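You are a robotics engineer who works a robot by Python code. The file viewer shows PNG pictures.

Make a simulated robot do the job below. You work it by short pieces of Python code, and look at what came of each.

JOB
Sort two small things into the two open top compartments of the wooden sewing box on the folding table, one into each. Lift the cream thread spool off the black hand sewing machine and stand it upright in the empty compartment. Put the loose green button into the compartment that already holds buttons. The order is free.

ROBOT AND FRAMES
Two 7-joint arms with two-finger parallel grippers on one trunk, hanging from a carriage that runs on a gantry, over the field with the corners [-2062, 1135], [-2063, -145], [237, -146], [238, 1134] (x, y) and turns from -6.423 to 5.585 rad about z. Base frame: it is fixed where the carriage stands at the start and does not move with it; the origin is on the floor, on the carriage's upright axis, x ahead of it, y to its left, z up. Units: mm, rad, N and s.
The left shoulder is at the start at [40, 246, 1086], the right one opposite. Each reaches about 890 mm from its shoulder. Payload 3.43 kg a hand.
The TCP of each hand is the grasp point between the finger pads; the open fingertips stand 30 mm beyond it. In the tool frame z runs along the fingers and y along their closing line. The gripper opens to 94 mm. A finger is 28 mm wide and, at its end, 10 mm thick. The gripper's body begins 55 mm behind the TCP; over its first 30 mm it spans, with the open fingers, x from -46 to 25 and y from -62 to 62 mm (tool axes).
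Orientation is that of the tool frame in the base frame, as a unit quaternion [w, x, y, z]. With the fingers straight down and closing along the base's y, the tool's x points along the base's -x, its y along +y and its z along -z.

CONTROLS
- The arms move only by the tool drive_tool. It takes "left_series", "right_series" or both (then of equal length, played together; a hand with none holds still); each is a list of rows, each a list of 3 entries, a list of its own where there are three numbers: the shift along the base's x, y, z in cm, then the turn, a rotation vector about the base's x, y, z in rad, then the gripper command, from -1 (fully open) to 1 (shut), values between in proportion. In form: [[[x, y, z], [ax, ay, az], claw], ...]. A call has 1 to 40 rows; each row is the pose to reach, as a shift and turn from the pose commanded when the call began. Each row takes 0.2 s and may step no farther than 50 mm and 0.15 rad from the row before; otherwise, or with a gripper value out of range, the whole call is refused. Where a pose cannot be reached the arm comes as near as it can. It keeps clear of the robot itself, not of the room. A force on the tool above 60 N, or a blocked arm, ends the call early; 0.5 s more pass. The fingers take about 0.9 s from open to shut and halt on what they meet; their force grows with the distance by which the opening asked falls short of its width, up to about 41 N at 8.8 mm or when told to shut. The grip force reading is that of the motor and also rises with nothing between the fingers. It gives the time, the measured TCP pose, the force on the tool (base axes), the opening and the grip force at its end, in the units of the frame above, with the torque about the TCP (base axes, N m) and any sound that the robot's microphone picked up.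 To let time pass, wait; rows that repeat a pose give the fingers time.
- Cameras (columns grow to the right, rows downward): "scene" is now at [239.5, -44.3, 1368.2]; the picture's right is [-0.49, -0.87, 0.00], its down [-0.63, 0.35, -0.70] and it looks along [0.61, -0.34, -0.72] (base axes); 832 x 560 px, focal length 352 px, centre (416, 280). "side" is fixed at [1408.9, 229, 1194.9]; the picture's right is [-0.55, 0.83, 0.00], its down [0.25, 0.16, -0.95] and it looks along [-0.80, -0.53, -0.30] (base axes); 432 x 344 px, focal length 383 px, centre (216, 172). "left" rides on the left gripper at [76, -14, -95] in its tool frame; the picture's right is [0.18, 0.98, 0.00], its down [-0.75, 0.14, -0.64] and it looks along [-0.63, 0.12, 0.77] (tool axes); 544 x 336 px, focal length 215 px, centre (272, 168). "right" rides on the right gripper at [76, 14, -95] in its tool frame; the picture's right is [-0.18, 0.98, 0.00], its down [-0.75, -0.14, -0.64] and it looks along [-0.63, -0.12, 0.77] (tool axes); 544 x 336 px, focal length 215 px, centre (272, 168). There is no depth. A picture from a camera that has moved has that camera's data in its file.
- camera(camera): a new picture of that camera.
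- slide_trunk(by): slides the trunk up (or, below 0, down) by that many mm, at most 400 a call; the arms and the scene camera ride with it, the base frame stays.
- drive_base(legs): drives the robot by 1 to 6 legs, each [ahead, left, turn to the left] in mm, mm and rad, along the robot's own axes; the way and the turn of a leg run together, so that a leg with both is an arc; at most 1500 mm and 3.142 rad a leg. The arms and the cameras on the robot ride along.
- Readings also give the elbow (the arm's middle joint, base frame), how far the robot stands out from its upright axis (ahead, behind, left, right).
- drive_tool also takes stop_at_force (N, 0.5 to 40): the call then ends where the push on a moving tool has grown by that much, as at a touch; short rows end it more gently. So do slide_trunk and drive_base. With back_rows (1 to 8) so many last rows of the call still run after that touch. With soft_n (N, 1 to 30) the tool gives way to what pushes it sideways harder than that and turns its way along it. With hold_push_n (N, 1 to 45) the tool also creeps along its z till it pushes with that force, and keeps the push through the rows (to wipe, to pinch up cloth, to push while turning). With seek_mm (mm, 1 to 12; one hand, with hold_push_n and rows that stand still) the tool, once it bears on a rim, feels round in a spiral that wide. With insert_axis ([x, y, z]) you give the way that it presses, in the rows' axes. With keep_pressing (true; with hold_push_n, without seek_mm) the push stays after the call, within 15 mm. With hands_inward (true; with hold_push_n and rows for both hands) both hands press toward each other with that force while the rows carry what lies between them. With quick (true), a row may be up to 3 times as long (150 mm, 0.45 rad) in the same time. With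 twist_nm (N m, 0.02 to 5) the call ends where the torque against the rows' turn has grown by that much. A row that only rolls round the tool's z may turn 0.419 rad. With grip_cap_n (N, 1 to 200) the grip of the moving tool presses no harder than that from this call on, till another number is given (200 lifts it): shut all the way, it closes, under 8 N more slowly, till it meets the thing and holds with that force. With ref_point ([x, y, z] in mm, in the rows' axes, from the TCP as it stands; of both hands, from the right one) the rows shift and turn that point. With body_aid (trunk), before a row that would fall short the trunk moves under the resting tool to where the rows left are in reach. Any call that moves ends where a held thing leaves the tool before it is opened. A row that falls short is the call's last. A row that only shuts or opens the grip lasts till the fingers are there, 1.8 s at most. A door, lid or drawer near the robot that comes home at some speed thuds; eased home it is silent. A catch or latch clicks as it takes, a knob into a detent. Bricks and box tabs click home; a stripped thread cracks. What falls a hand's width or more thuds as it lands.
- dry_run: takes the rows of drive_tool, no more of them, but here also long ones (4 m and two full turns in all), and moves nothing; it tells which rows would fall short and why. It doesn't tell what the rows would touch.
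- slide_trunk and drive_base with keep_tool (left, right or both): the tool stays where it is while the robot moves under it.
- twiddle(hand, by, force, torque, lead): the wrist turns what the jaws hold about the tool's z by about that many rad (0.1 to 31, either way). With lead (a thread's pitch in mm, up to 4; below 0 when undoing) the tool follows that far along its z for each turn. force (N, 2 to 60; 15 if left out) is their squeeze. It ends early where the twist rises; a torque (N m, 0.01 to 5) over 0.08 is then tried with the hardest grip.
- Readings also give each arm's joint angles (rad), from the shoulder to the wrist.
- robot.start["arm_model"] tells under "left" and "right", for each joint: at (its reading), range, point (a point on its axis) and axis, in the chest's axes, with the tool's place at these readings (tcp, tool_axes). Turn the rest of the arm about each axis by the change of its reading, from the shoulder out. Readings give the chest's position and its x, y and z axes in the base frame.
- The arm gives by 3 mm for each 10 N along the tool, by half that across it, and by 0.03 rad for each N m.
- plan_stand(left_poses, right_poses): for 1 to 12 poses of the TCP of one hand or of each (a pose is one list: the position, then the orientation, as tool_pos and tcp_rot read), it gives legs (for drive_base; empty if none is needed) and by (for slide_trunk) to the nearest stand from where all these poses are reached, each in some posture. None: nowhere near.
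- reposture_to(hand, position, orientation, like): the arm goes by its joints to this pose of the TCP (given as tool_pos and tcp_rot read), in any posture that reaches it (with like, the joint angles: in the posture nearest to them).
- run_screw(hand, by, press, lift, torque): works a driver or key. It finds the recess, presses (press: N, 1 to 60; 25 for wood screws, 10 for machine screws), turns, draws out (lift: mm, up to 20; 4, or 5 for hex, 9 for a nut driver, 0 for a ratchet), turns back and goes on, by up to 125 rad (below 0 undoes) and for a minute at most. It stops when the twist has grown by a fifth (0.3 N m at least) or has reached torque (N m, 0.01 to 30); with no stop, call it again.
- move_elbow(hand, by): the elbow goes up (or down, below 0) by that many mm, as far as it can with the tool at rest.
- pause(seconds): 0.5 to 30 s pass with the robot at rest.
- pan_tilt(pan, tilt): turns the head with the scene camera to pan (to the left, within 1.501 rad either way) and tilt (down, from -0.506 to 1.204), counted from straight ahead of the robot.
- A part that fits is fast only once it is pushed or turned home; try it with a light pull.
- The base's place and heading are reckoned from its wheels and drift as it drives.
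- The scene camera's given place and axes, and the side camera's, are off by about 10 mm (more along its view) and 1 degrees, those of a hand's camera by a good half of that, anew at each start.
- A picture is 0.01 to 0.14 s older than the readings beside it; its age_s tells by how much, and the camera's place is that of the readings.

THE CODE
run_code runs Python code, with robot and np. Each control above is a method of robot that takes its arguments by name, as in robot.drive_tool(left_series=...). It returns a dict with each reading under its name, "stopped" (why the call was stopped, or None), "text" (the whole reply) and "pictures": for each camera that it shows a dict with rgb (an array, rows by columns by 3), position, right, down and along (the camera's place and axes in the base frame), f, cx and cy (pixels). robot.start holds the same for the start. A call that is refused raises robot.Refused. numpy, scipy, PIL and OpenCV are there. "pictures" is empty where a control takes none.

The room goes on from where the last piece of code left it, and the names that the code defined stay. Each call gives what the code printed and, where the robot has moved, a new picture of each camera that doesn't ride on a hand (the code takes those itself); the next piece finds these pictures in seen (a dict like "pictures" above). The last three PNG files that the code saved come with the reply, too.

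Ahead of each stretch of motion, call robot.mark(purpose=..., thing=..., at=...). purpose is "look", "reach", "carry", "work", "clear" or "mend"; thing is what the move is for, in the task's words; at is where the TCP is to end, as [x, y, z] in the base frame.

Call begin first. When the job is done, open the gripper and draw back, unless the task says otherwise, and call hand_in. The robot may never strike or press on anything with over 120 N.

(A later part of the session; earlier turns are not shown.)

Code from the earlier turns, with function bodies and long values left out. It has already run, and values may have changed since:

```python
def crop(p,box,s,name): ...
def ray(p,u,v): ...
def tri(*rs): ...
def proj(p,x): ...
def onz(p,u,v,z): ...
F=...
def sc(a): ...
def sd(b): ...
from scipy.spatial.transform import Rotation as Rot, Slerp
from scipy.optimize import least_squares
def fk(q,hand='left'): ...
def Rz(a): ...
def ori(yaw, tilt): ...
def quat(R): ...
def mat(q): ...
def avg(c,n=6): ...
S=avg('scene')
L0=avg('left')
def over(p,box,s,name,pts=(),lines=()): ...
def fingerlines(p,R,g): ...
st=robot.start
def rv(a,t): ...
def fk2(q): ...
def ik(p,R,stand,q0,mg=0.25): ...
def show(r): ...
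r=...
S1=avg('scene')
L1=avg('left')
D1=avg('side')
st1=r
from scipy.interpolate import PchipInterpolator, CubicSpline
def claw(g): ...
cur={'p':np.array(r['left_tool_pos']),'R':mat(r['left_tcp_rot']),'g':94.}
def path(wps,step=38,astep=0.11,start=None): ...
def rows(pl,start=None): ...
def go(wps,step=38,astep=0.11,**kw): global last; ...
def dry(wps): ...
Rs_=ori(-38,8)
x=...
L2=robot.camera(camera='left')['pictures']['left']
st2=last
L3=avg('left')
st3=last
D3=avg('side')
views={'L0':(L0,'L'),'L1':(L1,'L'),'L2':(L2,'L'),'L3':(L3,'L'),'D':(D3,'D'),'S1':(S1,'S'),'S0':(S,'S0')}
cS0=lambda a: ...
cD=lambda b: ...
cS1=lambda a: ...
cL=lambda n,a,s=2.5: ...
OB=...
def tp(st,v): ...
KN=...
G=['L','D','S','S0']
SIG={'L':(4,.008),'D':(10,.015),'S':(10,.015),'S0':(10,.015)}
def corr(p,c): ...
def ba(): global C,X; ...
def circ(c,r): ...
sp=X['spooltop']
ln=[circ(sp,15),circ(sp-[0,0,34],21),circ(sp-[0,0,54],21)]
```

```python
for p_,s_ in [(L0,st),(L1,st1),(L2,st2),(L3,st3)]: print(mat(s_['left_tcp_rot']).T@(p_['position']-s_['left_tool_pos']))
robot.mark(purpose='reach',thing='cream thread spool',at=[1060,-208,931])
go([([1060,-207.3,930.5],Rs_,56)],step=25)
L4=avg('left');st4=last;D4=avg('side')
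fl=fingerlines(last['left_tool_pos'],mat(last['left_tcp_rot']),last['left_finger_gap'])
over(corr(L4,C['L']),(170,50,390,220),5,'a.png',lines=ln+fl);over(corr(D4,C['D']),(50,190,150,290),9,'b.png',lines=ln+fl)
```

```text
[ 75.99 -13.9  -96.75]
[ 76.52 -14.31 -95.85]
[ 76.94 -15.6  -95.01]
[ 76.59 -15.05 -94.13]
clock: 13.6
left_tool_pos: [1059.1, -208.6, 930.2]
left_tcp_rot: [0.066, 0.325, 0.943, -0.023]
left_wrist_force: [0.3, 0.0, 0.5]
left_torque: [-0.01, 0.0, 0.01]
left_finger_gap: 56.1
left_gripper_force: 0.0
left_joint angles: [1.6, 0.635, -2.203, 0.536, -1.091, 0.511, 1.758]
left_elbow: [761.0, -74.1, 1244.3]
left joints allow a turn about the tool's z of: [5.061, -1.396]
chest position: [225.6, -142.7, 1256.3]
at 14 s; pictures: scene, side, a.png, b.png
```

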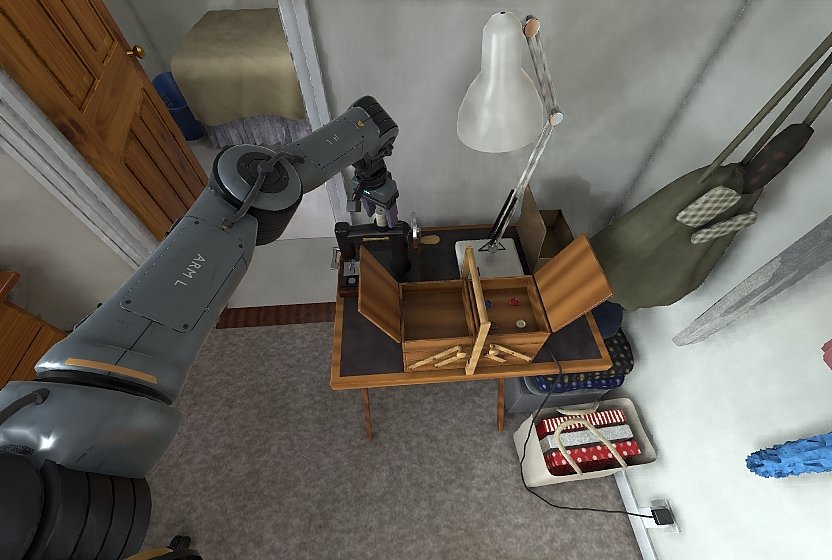

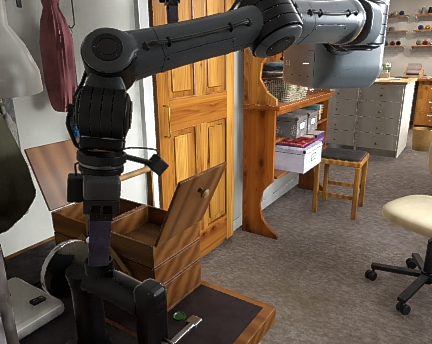

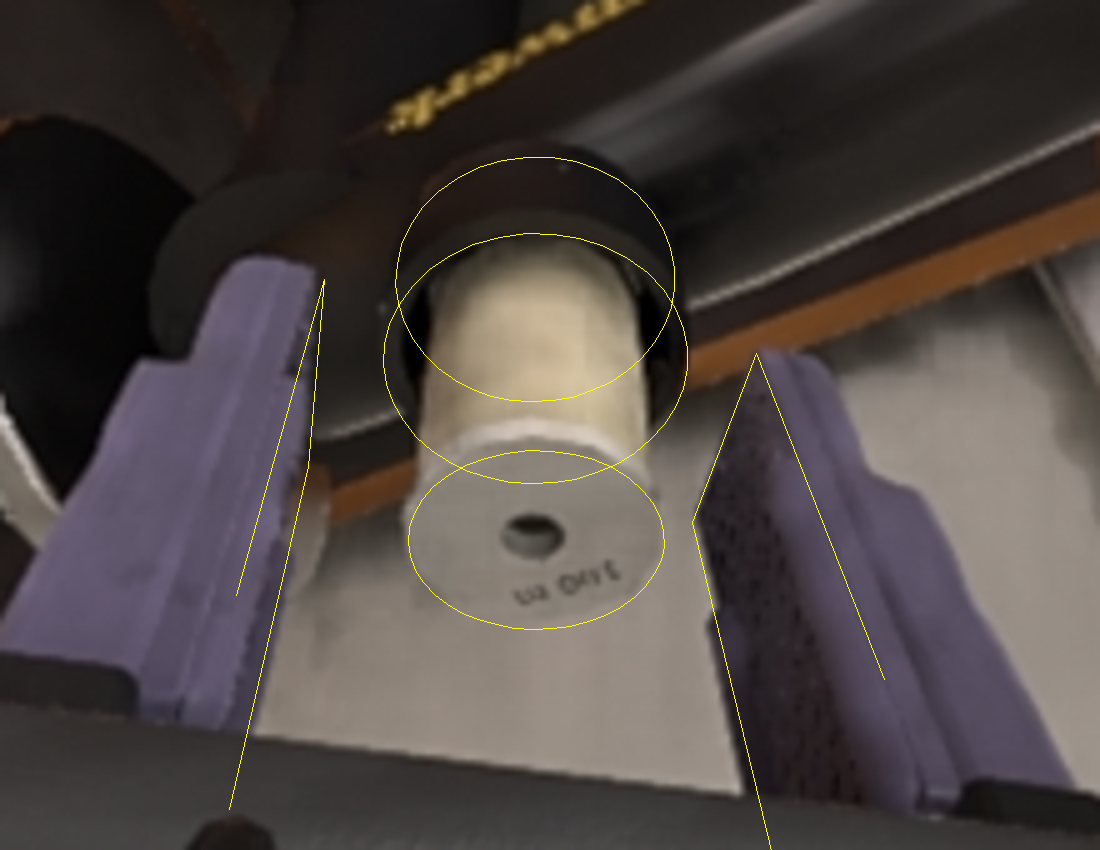

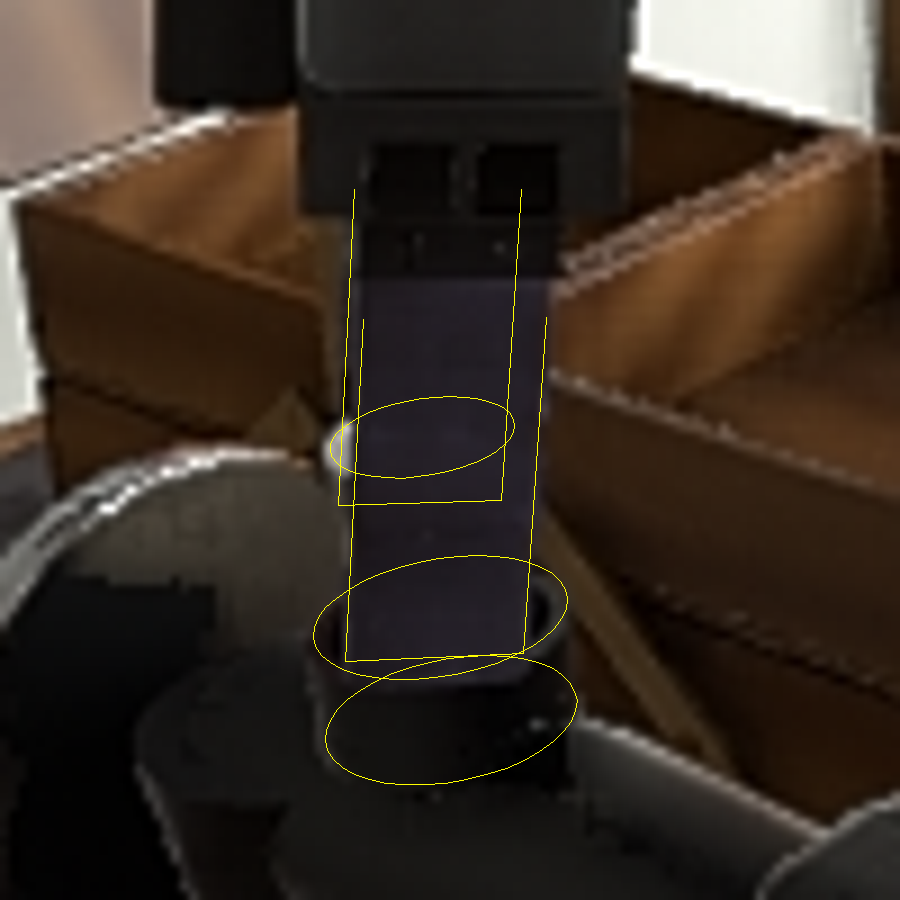

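```python
def grip(g,**kw):
    global last
    last=robot.drive_tool(left_series=[[[0,0,0],[0,0,0],claw(g)]],**kw);cur['g']=g;show(last)
grip(0,grip_cap_n=18)
st5=last
if 24<last['left_finger_gap']<34:
    robot.mark(purpose='carry',thing='cream thread spool',at=[828,-315,842])
    go([([1060,-207.3,985],Rs_,0)],step=16)
L5=avg('left');D5=avg('side');st5b=last
over(corr(L5,C['L']),(170,50,390,220),5,'a.png');over(corr(D5,C['D']),(50,170,150,290),8,'b.png')
```

```text
{'stopped': None, 'clock': 15.5, 'left_tool_pos': [1059.1, -208.6, 930.0], 'left_tcp_rot': [0.066, 0.325, 0.943, -0.023], 'left_wrist_force': [-0.1, -0.2, -0.1], 'left_torque': [0.0, -0.01, 0.0], 'left_finger_gap': 30.0, 'left_gripper_force': 16.5, 'left_joint angles': [1.6, 0.637, -2.203, 0.536, -1.091, 0.511, 1.758], 'left_elbow': [761.0, -74.1, 1244.3], 'robot x, y, heading': [224.9, -140.2, -0.794], 'chest position': [225.6, -142.7, 1256.3]}
clock: 17.0
left_tool_pos: [1059.6, -208.0, 985.0]
left_tcp_rot: [0.066, 0.325, 0.943, -0.023]
left_wrist_force: [-0.7, 0.3, 0.1]
left_torque: [0.0, 0.0, -0.01]
left_finger_gap: 30.0
left_gripper_force: 16.3
left_joint angles: [1.709, 0.649, -2.204, 0.562, -1.199, 0.508, 1.712]
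left_elbow: [763.3, -70.6, 1276.9]
left joints allow a turn about the tool's z of: [4.887, -1.571]
chest position: [225.6, -142.7, 1256.2]
at 17 s; pictures: scene, side, a.png, b.png
```

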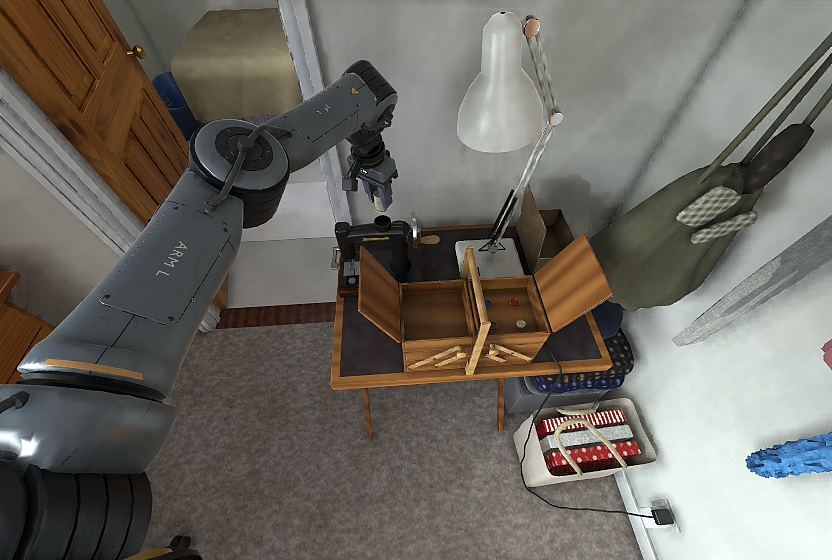

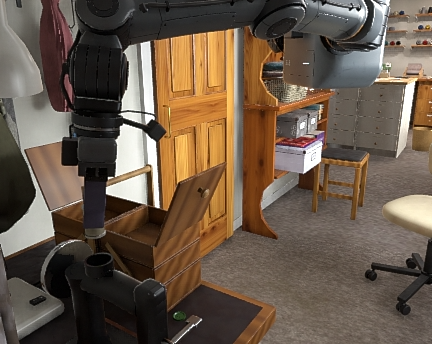

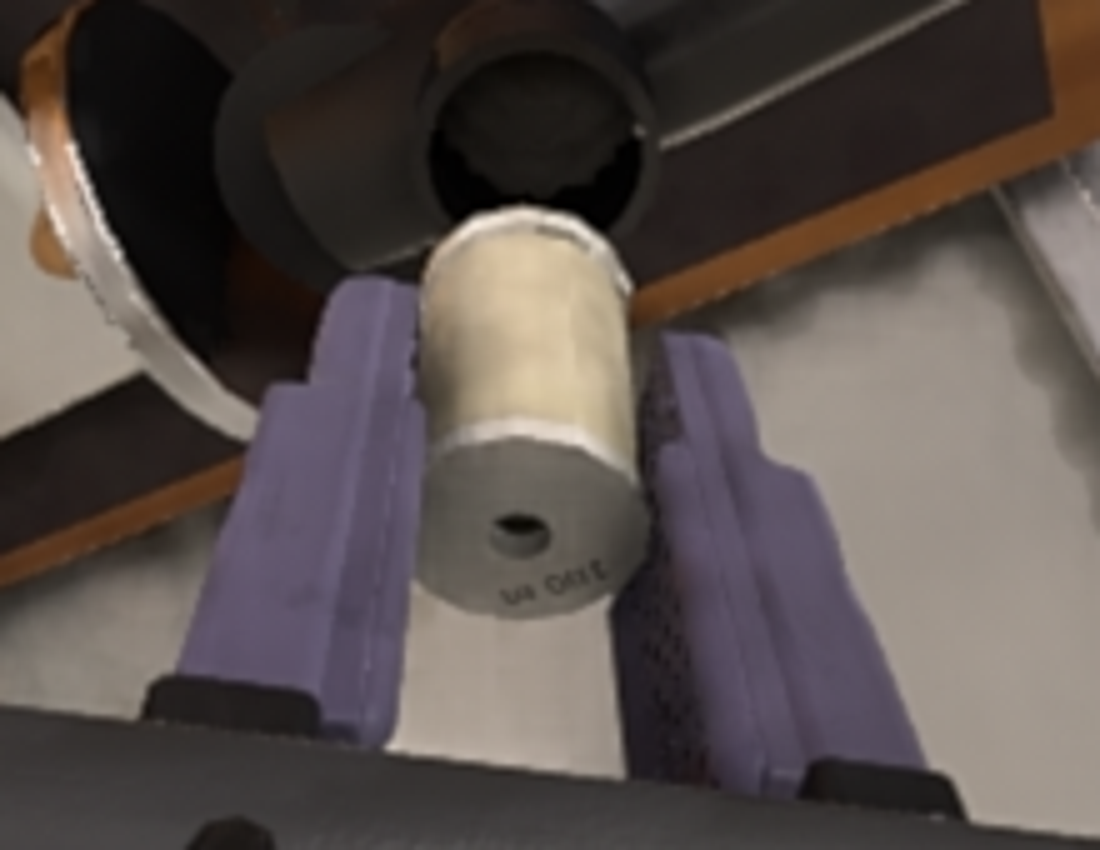

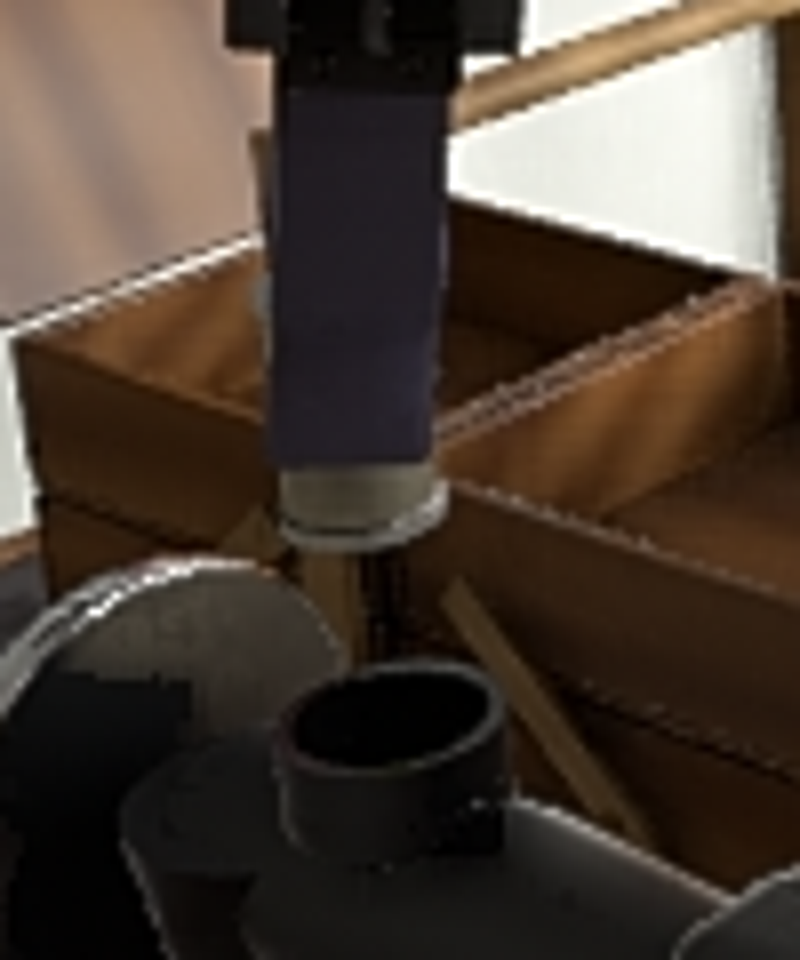

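```python
Dc=corr(D5,C['D'])
for h in (44,46,48,50):
    print(h,max(proj(Dc,x)[1] for x in circ(sp+[0,0,55-h],15.3)),170+553/8,min(proj(corr(L5,C['L']),x)[1] for x in circ(sp+[0,0,55-h],15.3)),50+205/5)
go([([960,-275,992],Rs_,0),([860,-314,960],Rs_,0),([828,-317,900],Rs_,0),([826,-317,853],Rs_,0)],step=32)
L6=avg('left');D6=avg('side');st6=last
over(L6,(0,0,544,336),2.4,'a.png');over(D6,(50,110,250,290),5,'b.png')
```

```text
44 236.483938253125 239.125 94.89923203000743 91.0
46 237.71232180913677 239.125 93.34975488622278 91.0
48 238.93817261323295 239.125 91.82863010171222 91.0
50 240.1614984906068 239.125 90.33508654364434 91.0
clock: 20.1
left_tool_pos: [824.5, -317.4, 852.6]
left_tcp_rot: [0.065, 0.325, 0.943, -0.023]
left_wrist_force: [-0.9, 0.1, -0.3]
left_torque: [-0.01, -0.04, -0.01]
left_finger_gap: 30.0
left_gripper_force: 16.2
left_joint angles: [1.539, 0.754, -1.984, 1.504, -1.047, -0.101, 2.45]
left_elbow: [764.3, -41.2, 1237.9]
left joints allow a turn about the tool's z of: [5.585, -0.698]
chest position: [225.6, -143.6, 1259.0]
at 20 s; pictures: scene, side, a.png, b.png
```

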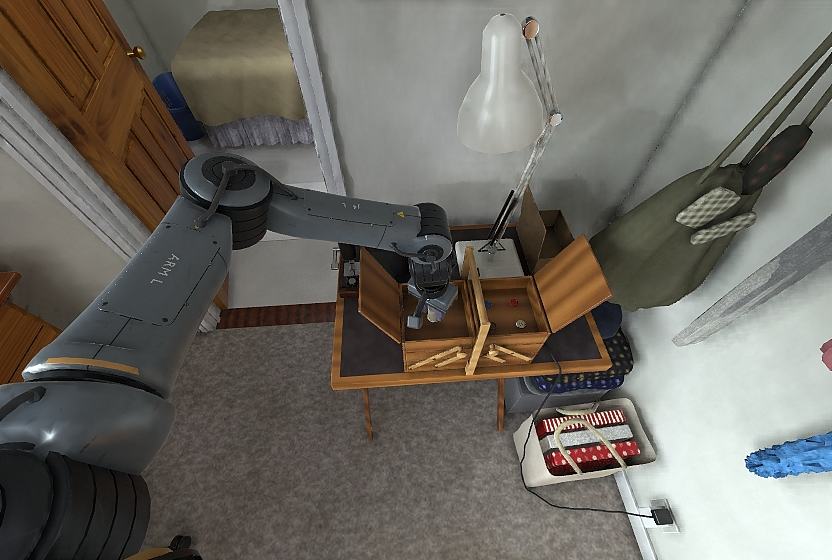

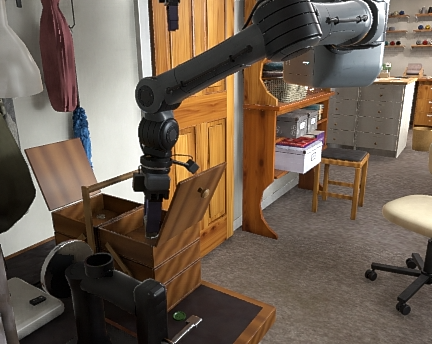

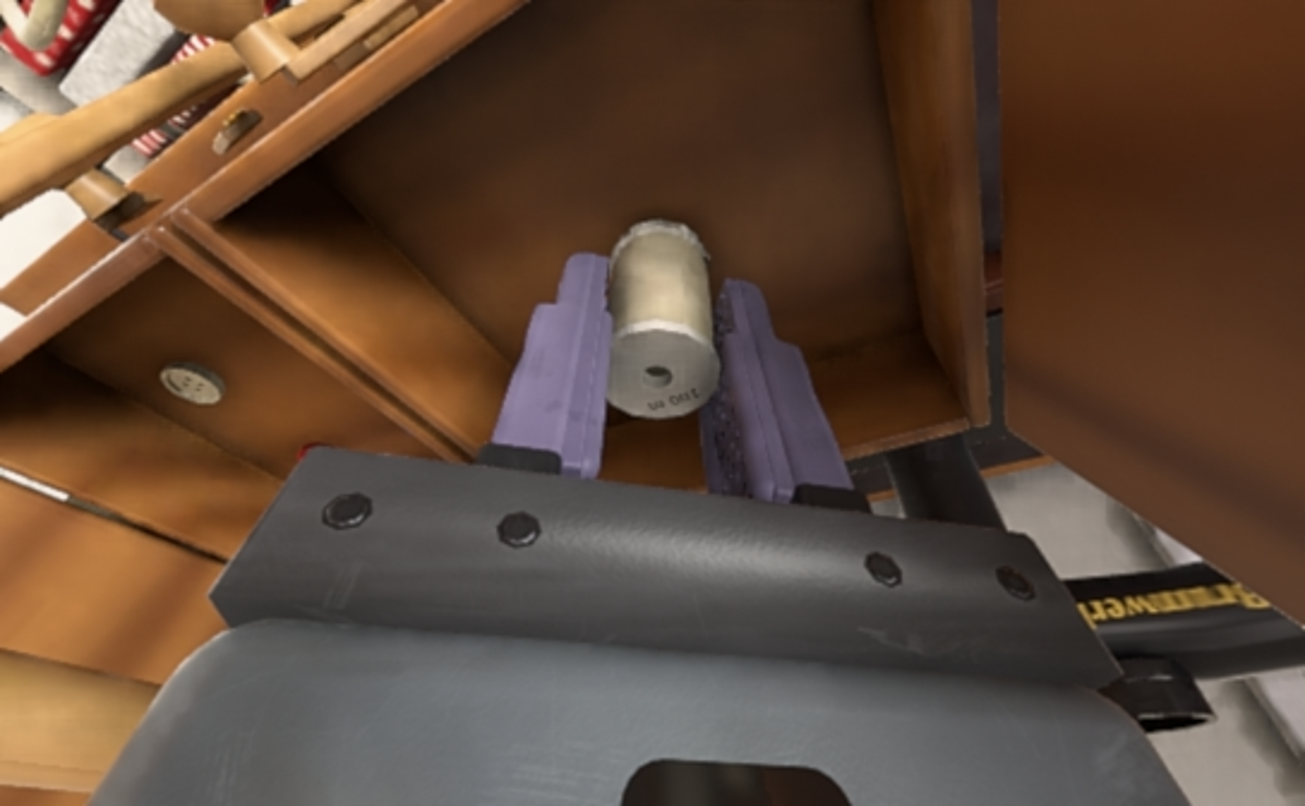

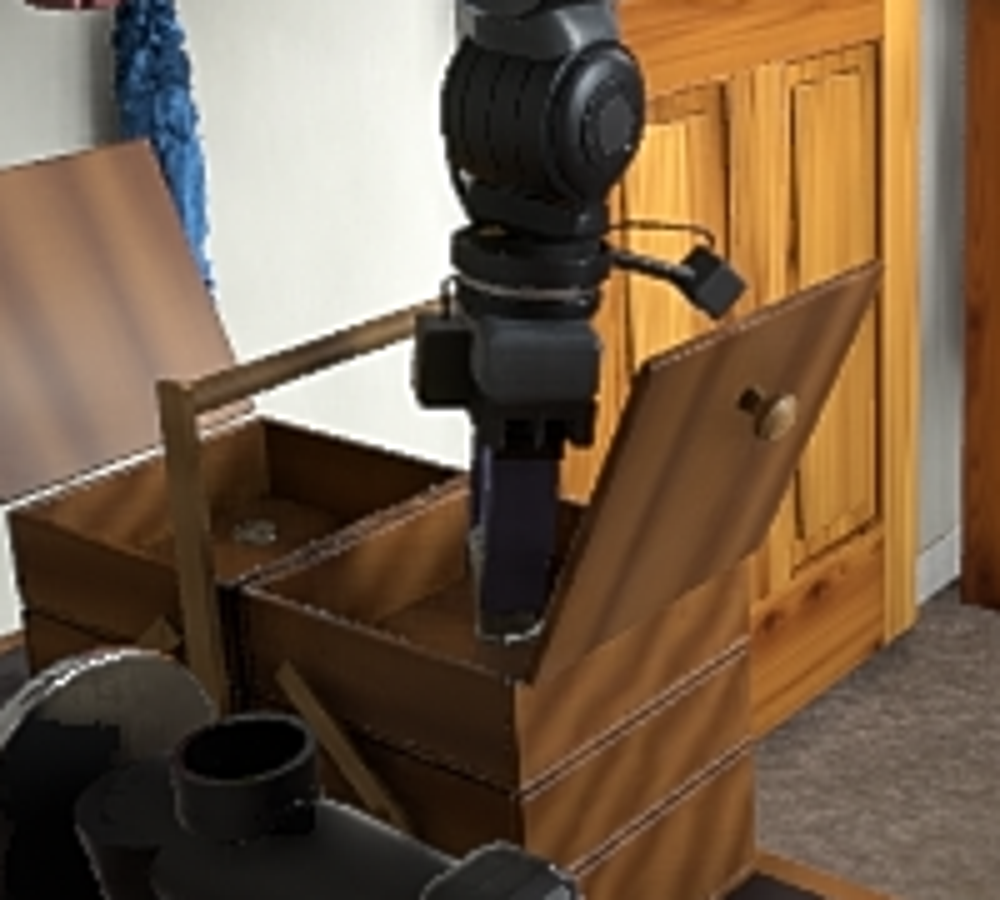

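```python
go([([826,-317,832],Rs_,0)],step=2.5,stop_at_force=2.5)
L7=avg('left');D7=avg('side');st7=last
over(L7,(170,50,390,220),4,'a.png');over(D7,(110,180,200,260),9,'b.png')
```

```text
clock: 22.5
left_tool_pos: [823.9, -316.6, 837.8]
left_tcp_rot: [0.065, 0.325, 0.943, -0.023]
left_wrist_force: [0.6, -0.3, 0.9]
left_torque: [-0.01, -0.03, -0.01]
left_finger_gap: 30.0
left_gripper_force: 15.6
left_joint angles: [1.51, 0.745, -1.986, 1.478, -1.023, -0.108, 2.435]
left_elbow: [764.8, -42.3, 1229.3]
left joints allow a turn about the tool's z of: [5.585, -0.698]
chest position: [225.6, -143.7, 1258.9]
stopped in row 10 (left hand): the force on the tool changed by as much as was asked; the commanded pose now lies on the row's line, as far along as the tool got
at 23 s; pictures: scene, side, a.png, b.png
```

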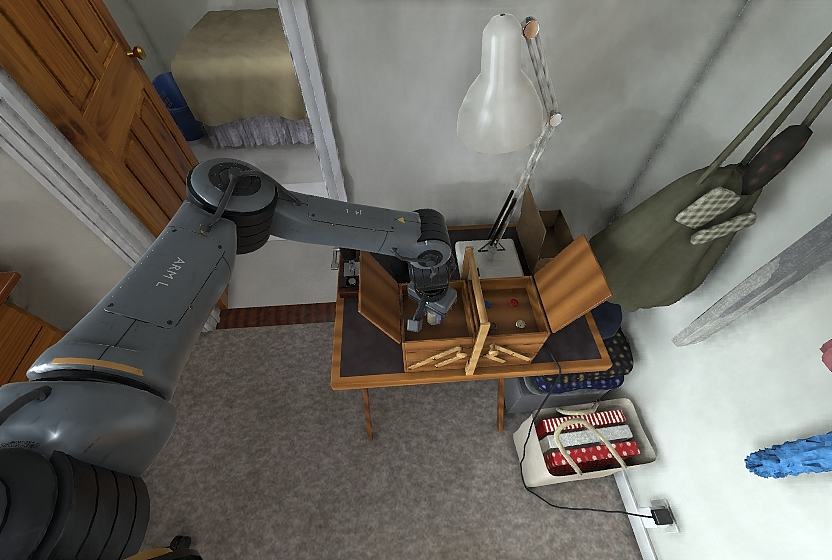

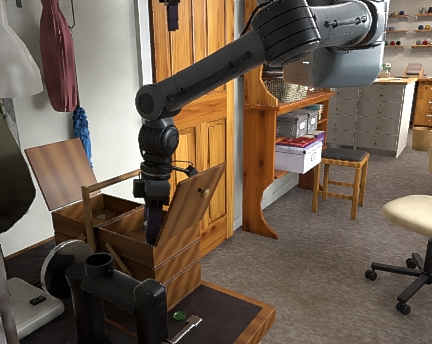

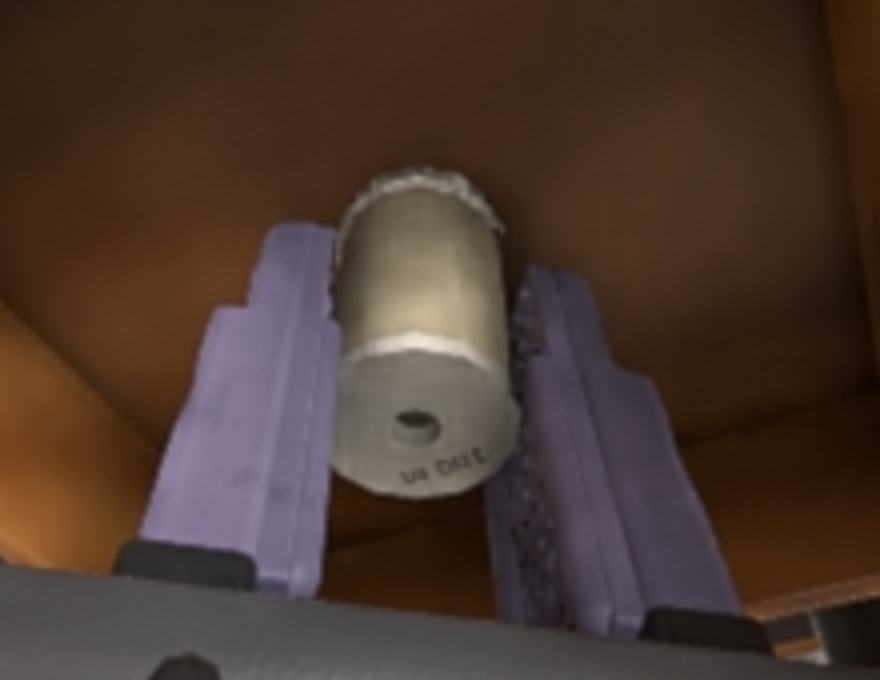

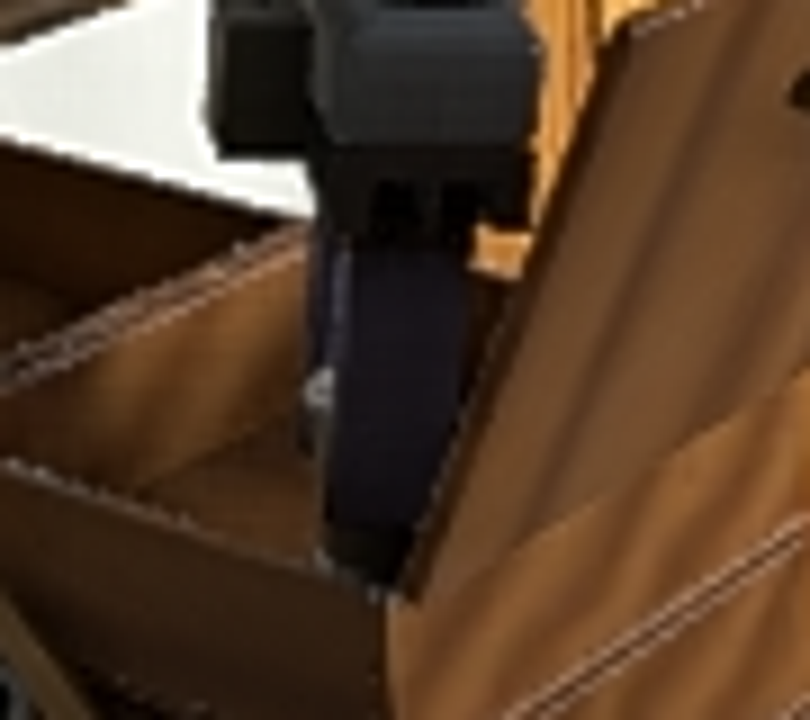

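```python
cur.update(p=np.array([826,-317,838.]),R=Rs_)
robot.mark(purpose='clear',thing='cream thread spool',at=[826,-317,930])
grip(52)
def boxpts(lo,hi,d=8):
    g=[np.linspace(a,b,max(2,int((b-a)/d)+1)) for a,b in zip(lo,hi)];return np.stack(np.meshgrid(*g),-1).reshape(-1,3)
def cyl(r,z0,z1): return np.array([[r*np.cos(a),r*np.sin(a),z] for a in np.linspace(0,6.28,24) for z in np.linspace(z0,z1,8)])
def handpts(g):
    return {'fing':np.vstack([boxpts((-14,-g/2-10,5),(14,g/2+10,30)),boxpts((-14,-g/2-15,-55),(14,g/2+15,5))]),'body':boxpts((-26,-52,-92),(26,52,-40)),'back':boxpts((-48,-18,-105),(-25,18,-52)),'wrist':np.vstack([cyl(38,-140,-92),cyl(50,-235,-145)]),'cam':boxpts((66,-38,-125),(102,10,-82))}
def ob(c,h,R=np.eye(3)): return (np.array(c,float),np.array(h,float),R)
al=np.arctan2(73,146);Rx=lambda a:Rot.from_rotvec([a,0,0]).as_matrix()
OBS={'boxlow':ob((827,-405,724),(80,162,62)),'wallL':ob((827,-246,810),(80,3,24)),'wallR':ob((827,-564,810),(80,3,24)),'wallM':ob((827,-405,810),(80,7,24)),'wallN':ob((750,-405,810),(3,162,24)),'wallF':ob((904,-405,810),(3,162,24)),
'lidL':ob((827,-204,908),(80,4,82),Rx(-al)),'lidR':ob((827,-606,908),(80,4,82),Rx(al)),'knob':ob((826,-175,940),(12,14,12),Rx(-al)),'handle':ob((827,-406,926),(101,9,9)),'postN':ob((730,-406,800),(5,10,134)),'postF':ob((925,-406,800),(5,10,134)),'mbase':ob((1070,-190,680),(86,126,20)),'mach':ob((1062,-190,780),(32,110,120))}
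def clear(p,R,g):
    out=[]
    for n,pp in handpts(g).items():
        w=pp@R.T+p
        for k,(c,h,Ro) in OBS.items():
            q=np.abs((w-c)@Ro)-h;out.append((round(float((np.linalg.norm(np.maximum(q,0),axis=1)+np.minimum(q.max(1),0)).min()),1),n,k))
    return sorted(out)
for th in (20,22,25,28):
    Rb=ori(-90,th);pb=np.array([872,-207,662.5])-Rb@np.array([14,0,30]);print(th,pb,clear(pb,Rb,44)[:6])
Rb=ori(-90,24)
W1=[([826,-317,930],Rs_,52)]
W2=[([830,-290,1012],ori(-50,12),52),([845,-180,1052],ori(-72,19),50),([860,-85,1000],ori(-86,23),48),([868,-95,880],Rb,46),([872,-172,765],Rb,46)]
pl=path(W1+W2);q=np.array(last['left_joint angles']);stand=(225.6,-143,-0.7925,1257)
for p,R,g in pl:
    q,e,pts=ik(p,R,stand,q);print(p.round(),clear(p,R,g)[0],round(e),q,pts[4].round(),pts[3].round())
print(robot.dry_run(left_series=rows(pl))['text'])
over(avg('left',2),(170,50,390,220),4,'a.png')
```

```text
{'stopped': None, 'clock': 23.3, 'left_tool_pos': [823.9, -316.5, 837.8], 'left_tcp_rot': [0.065, 0.325, 0.943, -0.023], 'left_wrist_force': [-1.0, 0.5, -0.7], 'left_torque': [0.0, 0.0, 0.01], 'left_finger_gap': 52.2, 'left_gripper_force': 0.1, 'left_joint angles': [1.51, 0.745, -1.986, 1.477, -1.023, -0.108, 2.435], 'left_elbow': [764.8, -42.3, 1229.3], 'robot x, y, heading': [224.9, -140.2, -0.794], 'chest position': [225.6, -143.7, 1259.0]}
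20 [ 872.   -209.9   695.48] [(2.5, 'wrist', 'knob'), (5.8, 'back', 'boxlow'), (9.7, 'fing', 'boxlow'), (9.7, 'wrist', 'lidL'), (14.6, 'back', 'wallL'), (18.3, 'back', 'wallF')]
22 [ 872.   -208.74  695.56] [(8.1, 'wrist', 'knob'), (9.2, 'back', 'boxlow'), (10.0, 'fing', 'boxlow'), (17.7, 'back', 'wallL'), (18.7, 'wrist', 'lidL'), (20.8, 'back', 'wallF')]
25 [ 872.   -207.01  695.61] [(10.6, 'fing', 'boxlow'), (14.5, 'back', 'boxlow'), (20.2, 'wrist', 'knob'), (23.0, 'back', 'wallL'), (25.5, 'back', 'wallF'), (29.3, 'body', 'boxlow')]
28 [ 872.   -205.28  695.56] [(11.3, 'fing', 'boxlow'), (19.8, 'back', 'boxlow'), (27.8, 'back', 'wallL'), (29.9, 'back', 'wallF'), (31.3, 'wrist', 'knob'), (33.5, 'body', 'boxlow')]
[ 826. -317.  851.] (28.7, 'body', 'handle') 0 [ 1.54  0.76 -1.98  1.51 -1.05 -0.11  2.45] [ 805. -294. 1117.] [ 766.  -38. 1235.]
[ 826. -317.  878.] (26.6, 'body', 'handle') 0 [ 1.59  0.78 -1.96  1.55 -1.1  -0.09  2.46] [ 804. -294. 1144.] [ 768.  -32. 1249.]
[ 826. -317.  913.] (34.3, 'body', 'handle') 0 [ 1.65  0.8  -1.94  1.59 -1.17 -0.06  2.49] [ 802. -294. 1179.] [ 768.  -25. 1266.]
[ 826. -315.  950.] (42.5, 'fing', 'handle') 0 [ 1.72  0.83 -1.93  1.64 -1.22 -0.04  2.46] [ 798. -288. 1215.] [ 768.  -13. 1283.]
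[ 828. -304.  988.] (60.2, 'fing', 'handle') 0 [ 1.84  0.89 -1.97  1.73 -1.23  0.    2.39] [ 794. -269. 1252.] [ 765.    9. 1307.]
[ 830. -288. 1014.] (78.7, 'fing', 'lidL') 0 [ 1.93  0.96 -2.01  1.79 -1.23  0.03  2.3 ] [ 792. -244. 1276.] [ 761.   35. 1321.]
[ 833. -266. 1029.] (68.9, 'fing', 'lidL') 0 [ 1.99  1.05 -2.03  1.86 -1.22  0.04  2.18] [ 795. -212. 1289.] [ 756.   68. 1324.]
[ 837. -237. 1042.] (51.6, 'fing', 'lidL') 0 [ 2.07  1.16 -2.06  1.92 -1.22  0.06  2.03] [ 800. -172. 1299.] [ 746.  107. 1320.]
[ 842. -205. 1050.] (37.5, 'fing', 'lidL') 0 [ 2.15  1.28 -2.11  1.96 -1.23  0.08  1.85] [ 806. -130. 1305.] [ 733.  145. 1311.]
[ 846. -173. 1052.] (35.5, 'fing', 'lidL') 0 [ 2.24  1.4  -2.17  1.98 -1.25  0.1   1.67] [ 813.  -90. 1304.] [ 717.  178. 1295.]
[ 851. -134. 1041.] (34.5, 'fing', 'lidL') 0 [ 2.29  1.54 -2.19  1.97 -1.29  0.1   1.46] [ 824.  -45. 1292.] [ 698.  210. 1268.]
[ 856.  -98. 1020.] (41.3, 'fing', 'lidL') 0 [ 2.2   1.65 -2.12  1.94 -1.3   0.11  1.25] [ 835.   -3. 1269.] [ 678.  233. 1244.]
[860. -85. 996.] (52.2, 'fing', 'lidL') 0 [ 2.13  1.68 -2.12  1.9  -1.24  0.13  1.11] [ 845.   15. 1244.] [ 671.  240. 1238.]
[863. -86. 965.] (44.5, 'fing', 'knob') 0 [ 2.09  1.66 -2.19  1.86 -1.13  0.13  1.06] [ 850.   15. 1212.] [ 674.  237. 1239.]
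[866. -89. 926.] (52.3, 'back', 'lidL') 0 [ 2.02  1.62 -2.27  1.82 -0.98  0.14  1.03] [ 854.   12. 1173.] [ 682.  228. 1242.]
[868. -94. 888.] (43.2, 'back', 'knob') 0 [ 1.91  1.55 -2.32  1.77 -0.82  0.16  1.01] [ 857.    9. 1134.] [ 695.  214. 1247.]
[ 869. -102.  855.] (40.9, 'back', 'knob') 0 [ 1.78  1.47 -2.32  1.72 -0.68  0.17  1.03] [ 858.    1. 1102.] [ 709.  195. 1248.]
[ 870. -119.  825.] (38.8, 'back', 'knob') 0 [ 1.67  1.37 -2.32  1.66 -0.55  0.17  1.08] [ 859.  -16. 1071.] [ 726.  167. 1244.]
[ 871. -142.  795.] (31.8, 'back', 'knob') 0 [ 1.56  1.26 -2.31  1.58 -0.44  0.17  1.14] [ 859.  -38. 1041.] [ 741.  134. 1235.]
[ 872. -162.  774.] (23.5, 'wrist', 'knob') 0 [ 1.49  1.18 -2.3   1.52 -0.38  0.17  1.19] [ 860.  -58. 1020.] [ 750.  108. 1224.]
[ 872. -172.  765.] (19.6, 'wrist', 'knob') 0 [ 1.46  1.14 -2.29  1.49 -0.36  0.17  1.21] [ 860.  -68. 1011.] [ 754.   96. 1218.]
every row is in reach
at 23 s; pictures: scene, side, a.png
```

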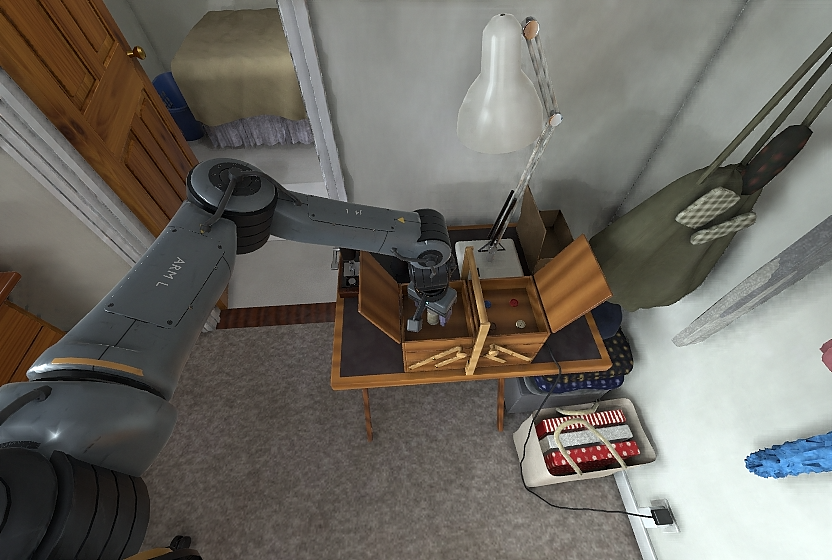

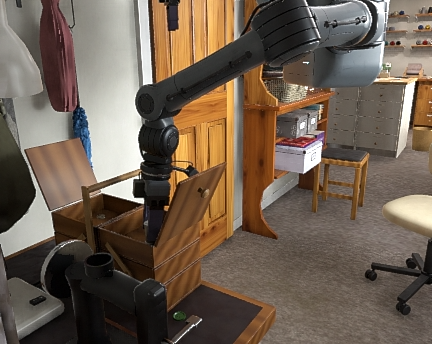

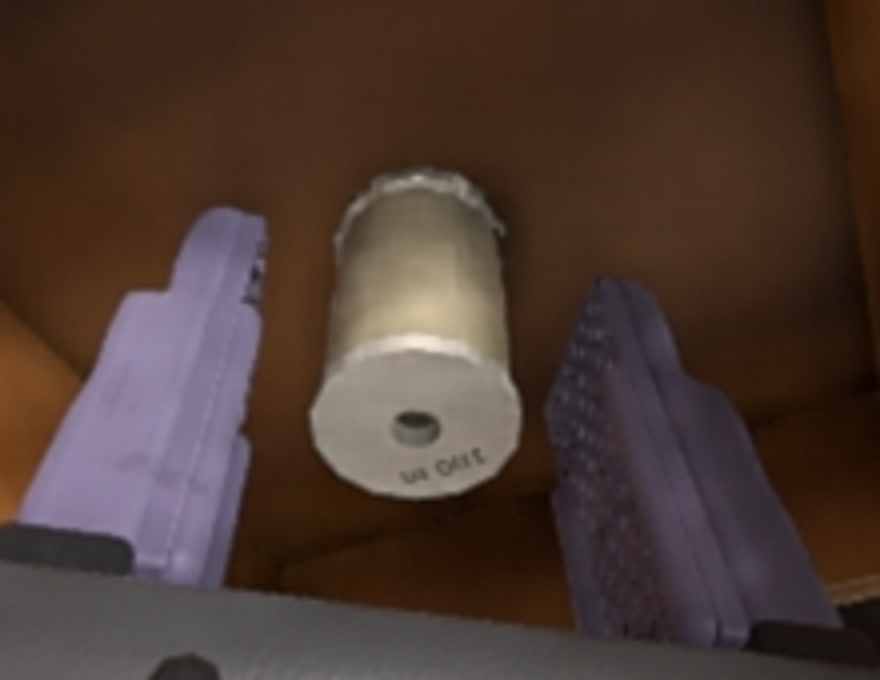

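```python
Rb=ori(-90,25)
go([([826,-317,915],Rs_,52)],step=30)
robot.mark(purpose='reach',thing='green button',at=[872,-207,696])
if not last['stopped']:
    go([([830,-292,1012],ori(-50,12),52),([845,-180,1056],ori(-72,19),50),([860,-80,1000],ori(-86,23),48),([868,-88,880],Rb,46),([872,-145,780],Rb,46)])
L8=avg('left');D8=avg('side');S8=avg('scene');st8=last
bl=[circ(X['button'],13.5)]
over(corr(L8,C['L']),(0,0,544,336),2.4,'a.png',lines=bl);over(corr(D8,C['D']),(110,100,320,344),4.5,'b.png',lines=bl);over(S8,(230,180,480,400),4.5,'c.png')
```

```text
clock: 24.8
left_tool_pos: [825.1, -316.6, 916.2]
left_tcp_rot: [0.064, 0.326, 0.943, -0.023]
left_wrist_force: [0.5, -0.8, 0.0]
left_torque: [0.03, -0.02, 0.0]
left_finger_gap: 52.2
left_gripper_force: 0.2
left_joint angles: [1.63, 0.805, -1.911, 1.583, -1.187, -0.072, 2.475]
left_elbow: [769.6, -24.1, 1261.9]
left joints allow a turn about the tool's z of: [5.585, -0.524]
chest position: [225.6, -143.7, 1259.0]
clock: 28.8
left_tool_pos: [872.2, -146.2, 779.0]
left_tcp_rot: [0.15, 0.691, 0.69, -0.154]
left_wrist_force: [-0.7, 0.4, 0.5]
left_torque: [0.0, -0.04, -0.01]
left_finger_gap: 45.8
left_gripper_force: 0.1
left_joint angles: [1.384, 1.246, -2.143, 1.527, -0.436, 0.176, 1.108]
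left_elbow: [739.2, 132.7, 1215.3]
left joints allow a turn about the tool's z of: [4.189, -1.92]
chest position: [225.6, -143.6, 1259.1]
at 29 s; pictures: scene, side, a.png, b.png, c.png
```

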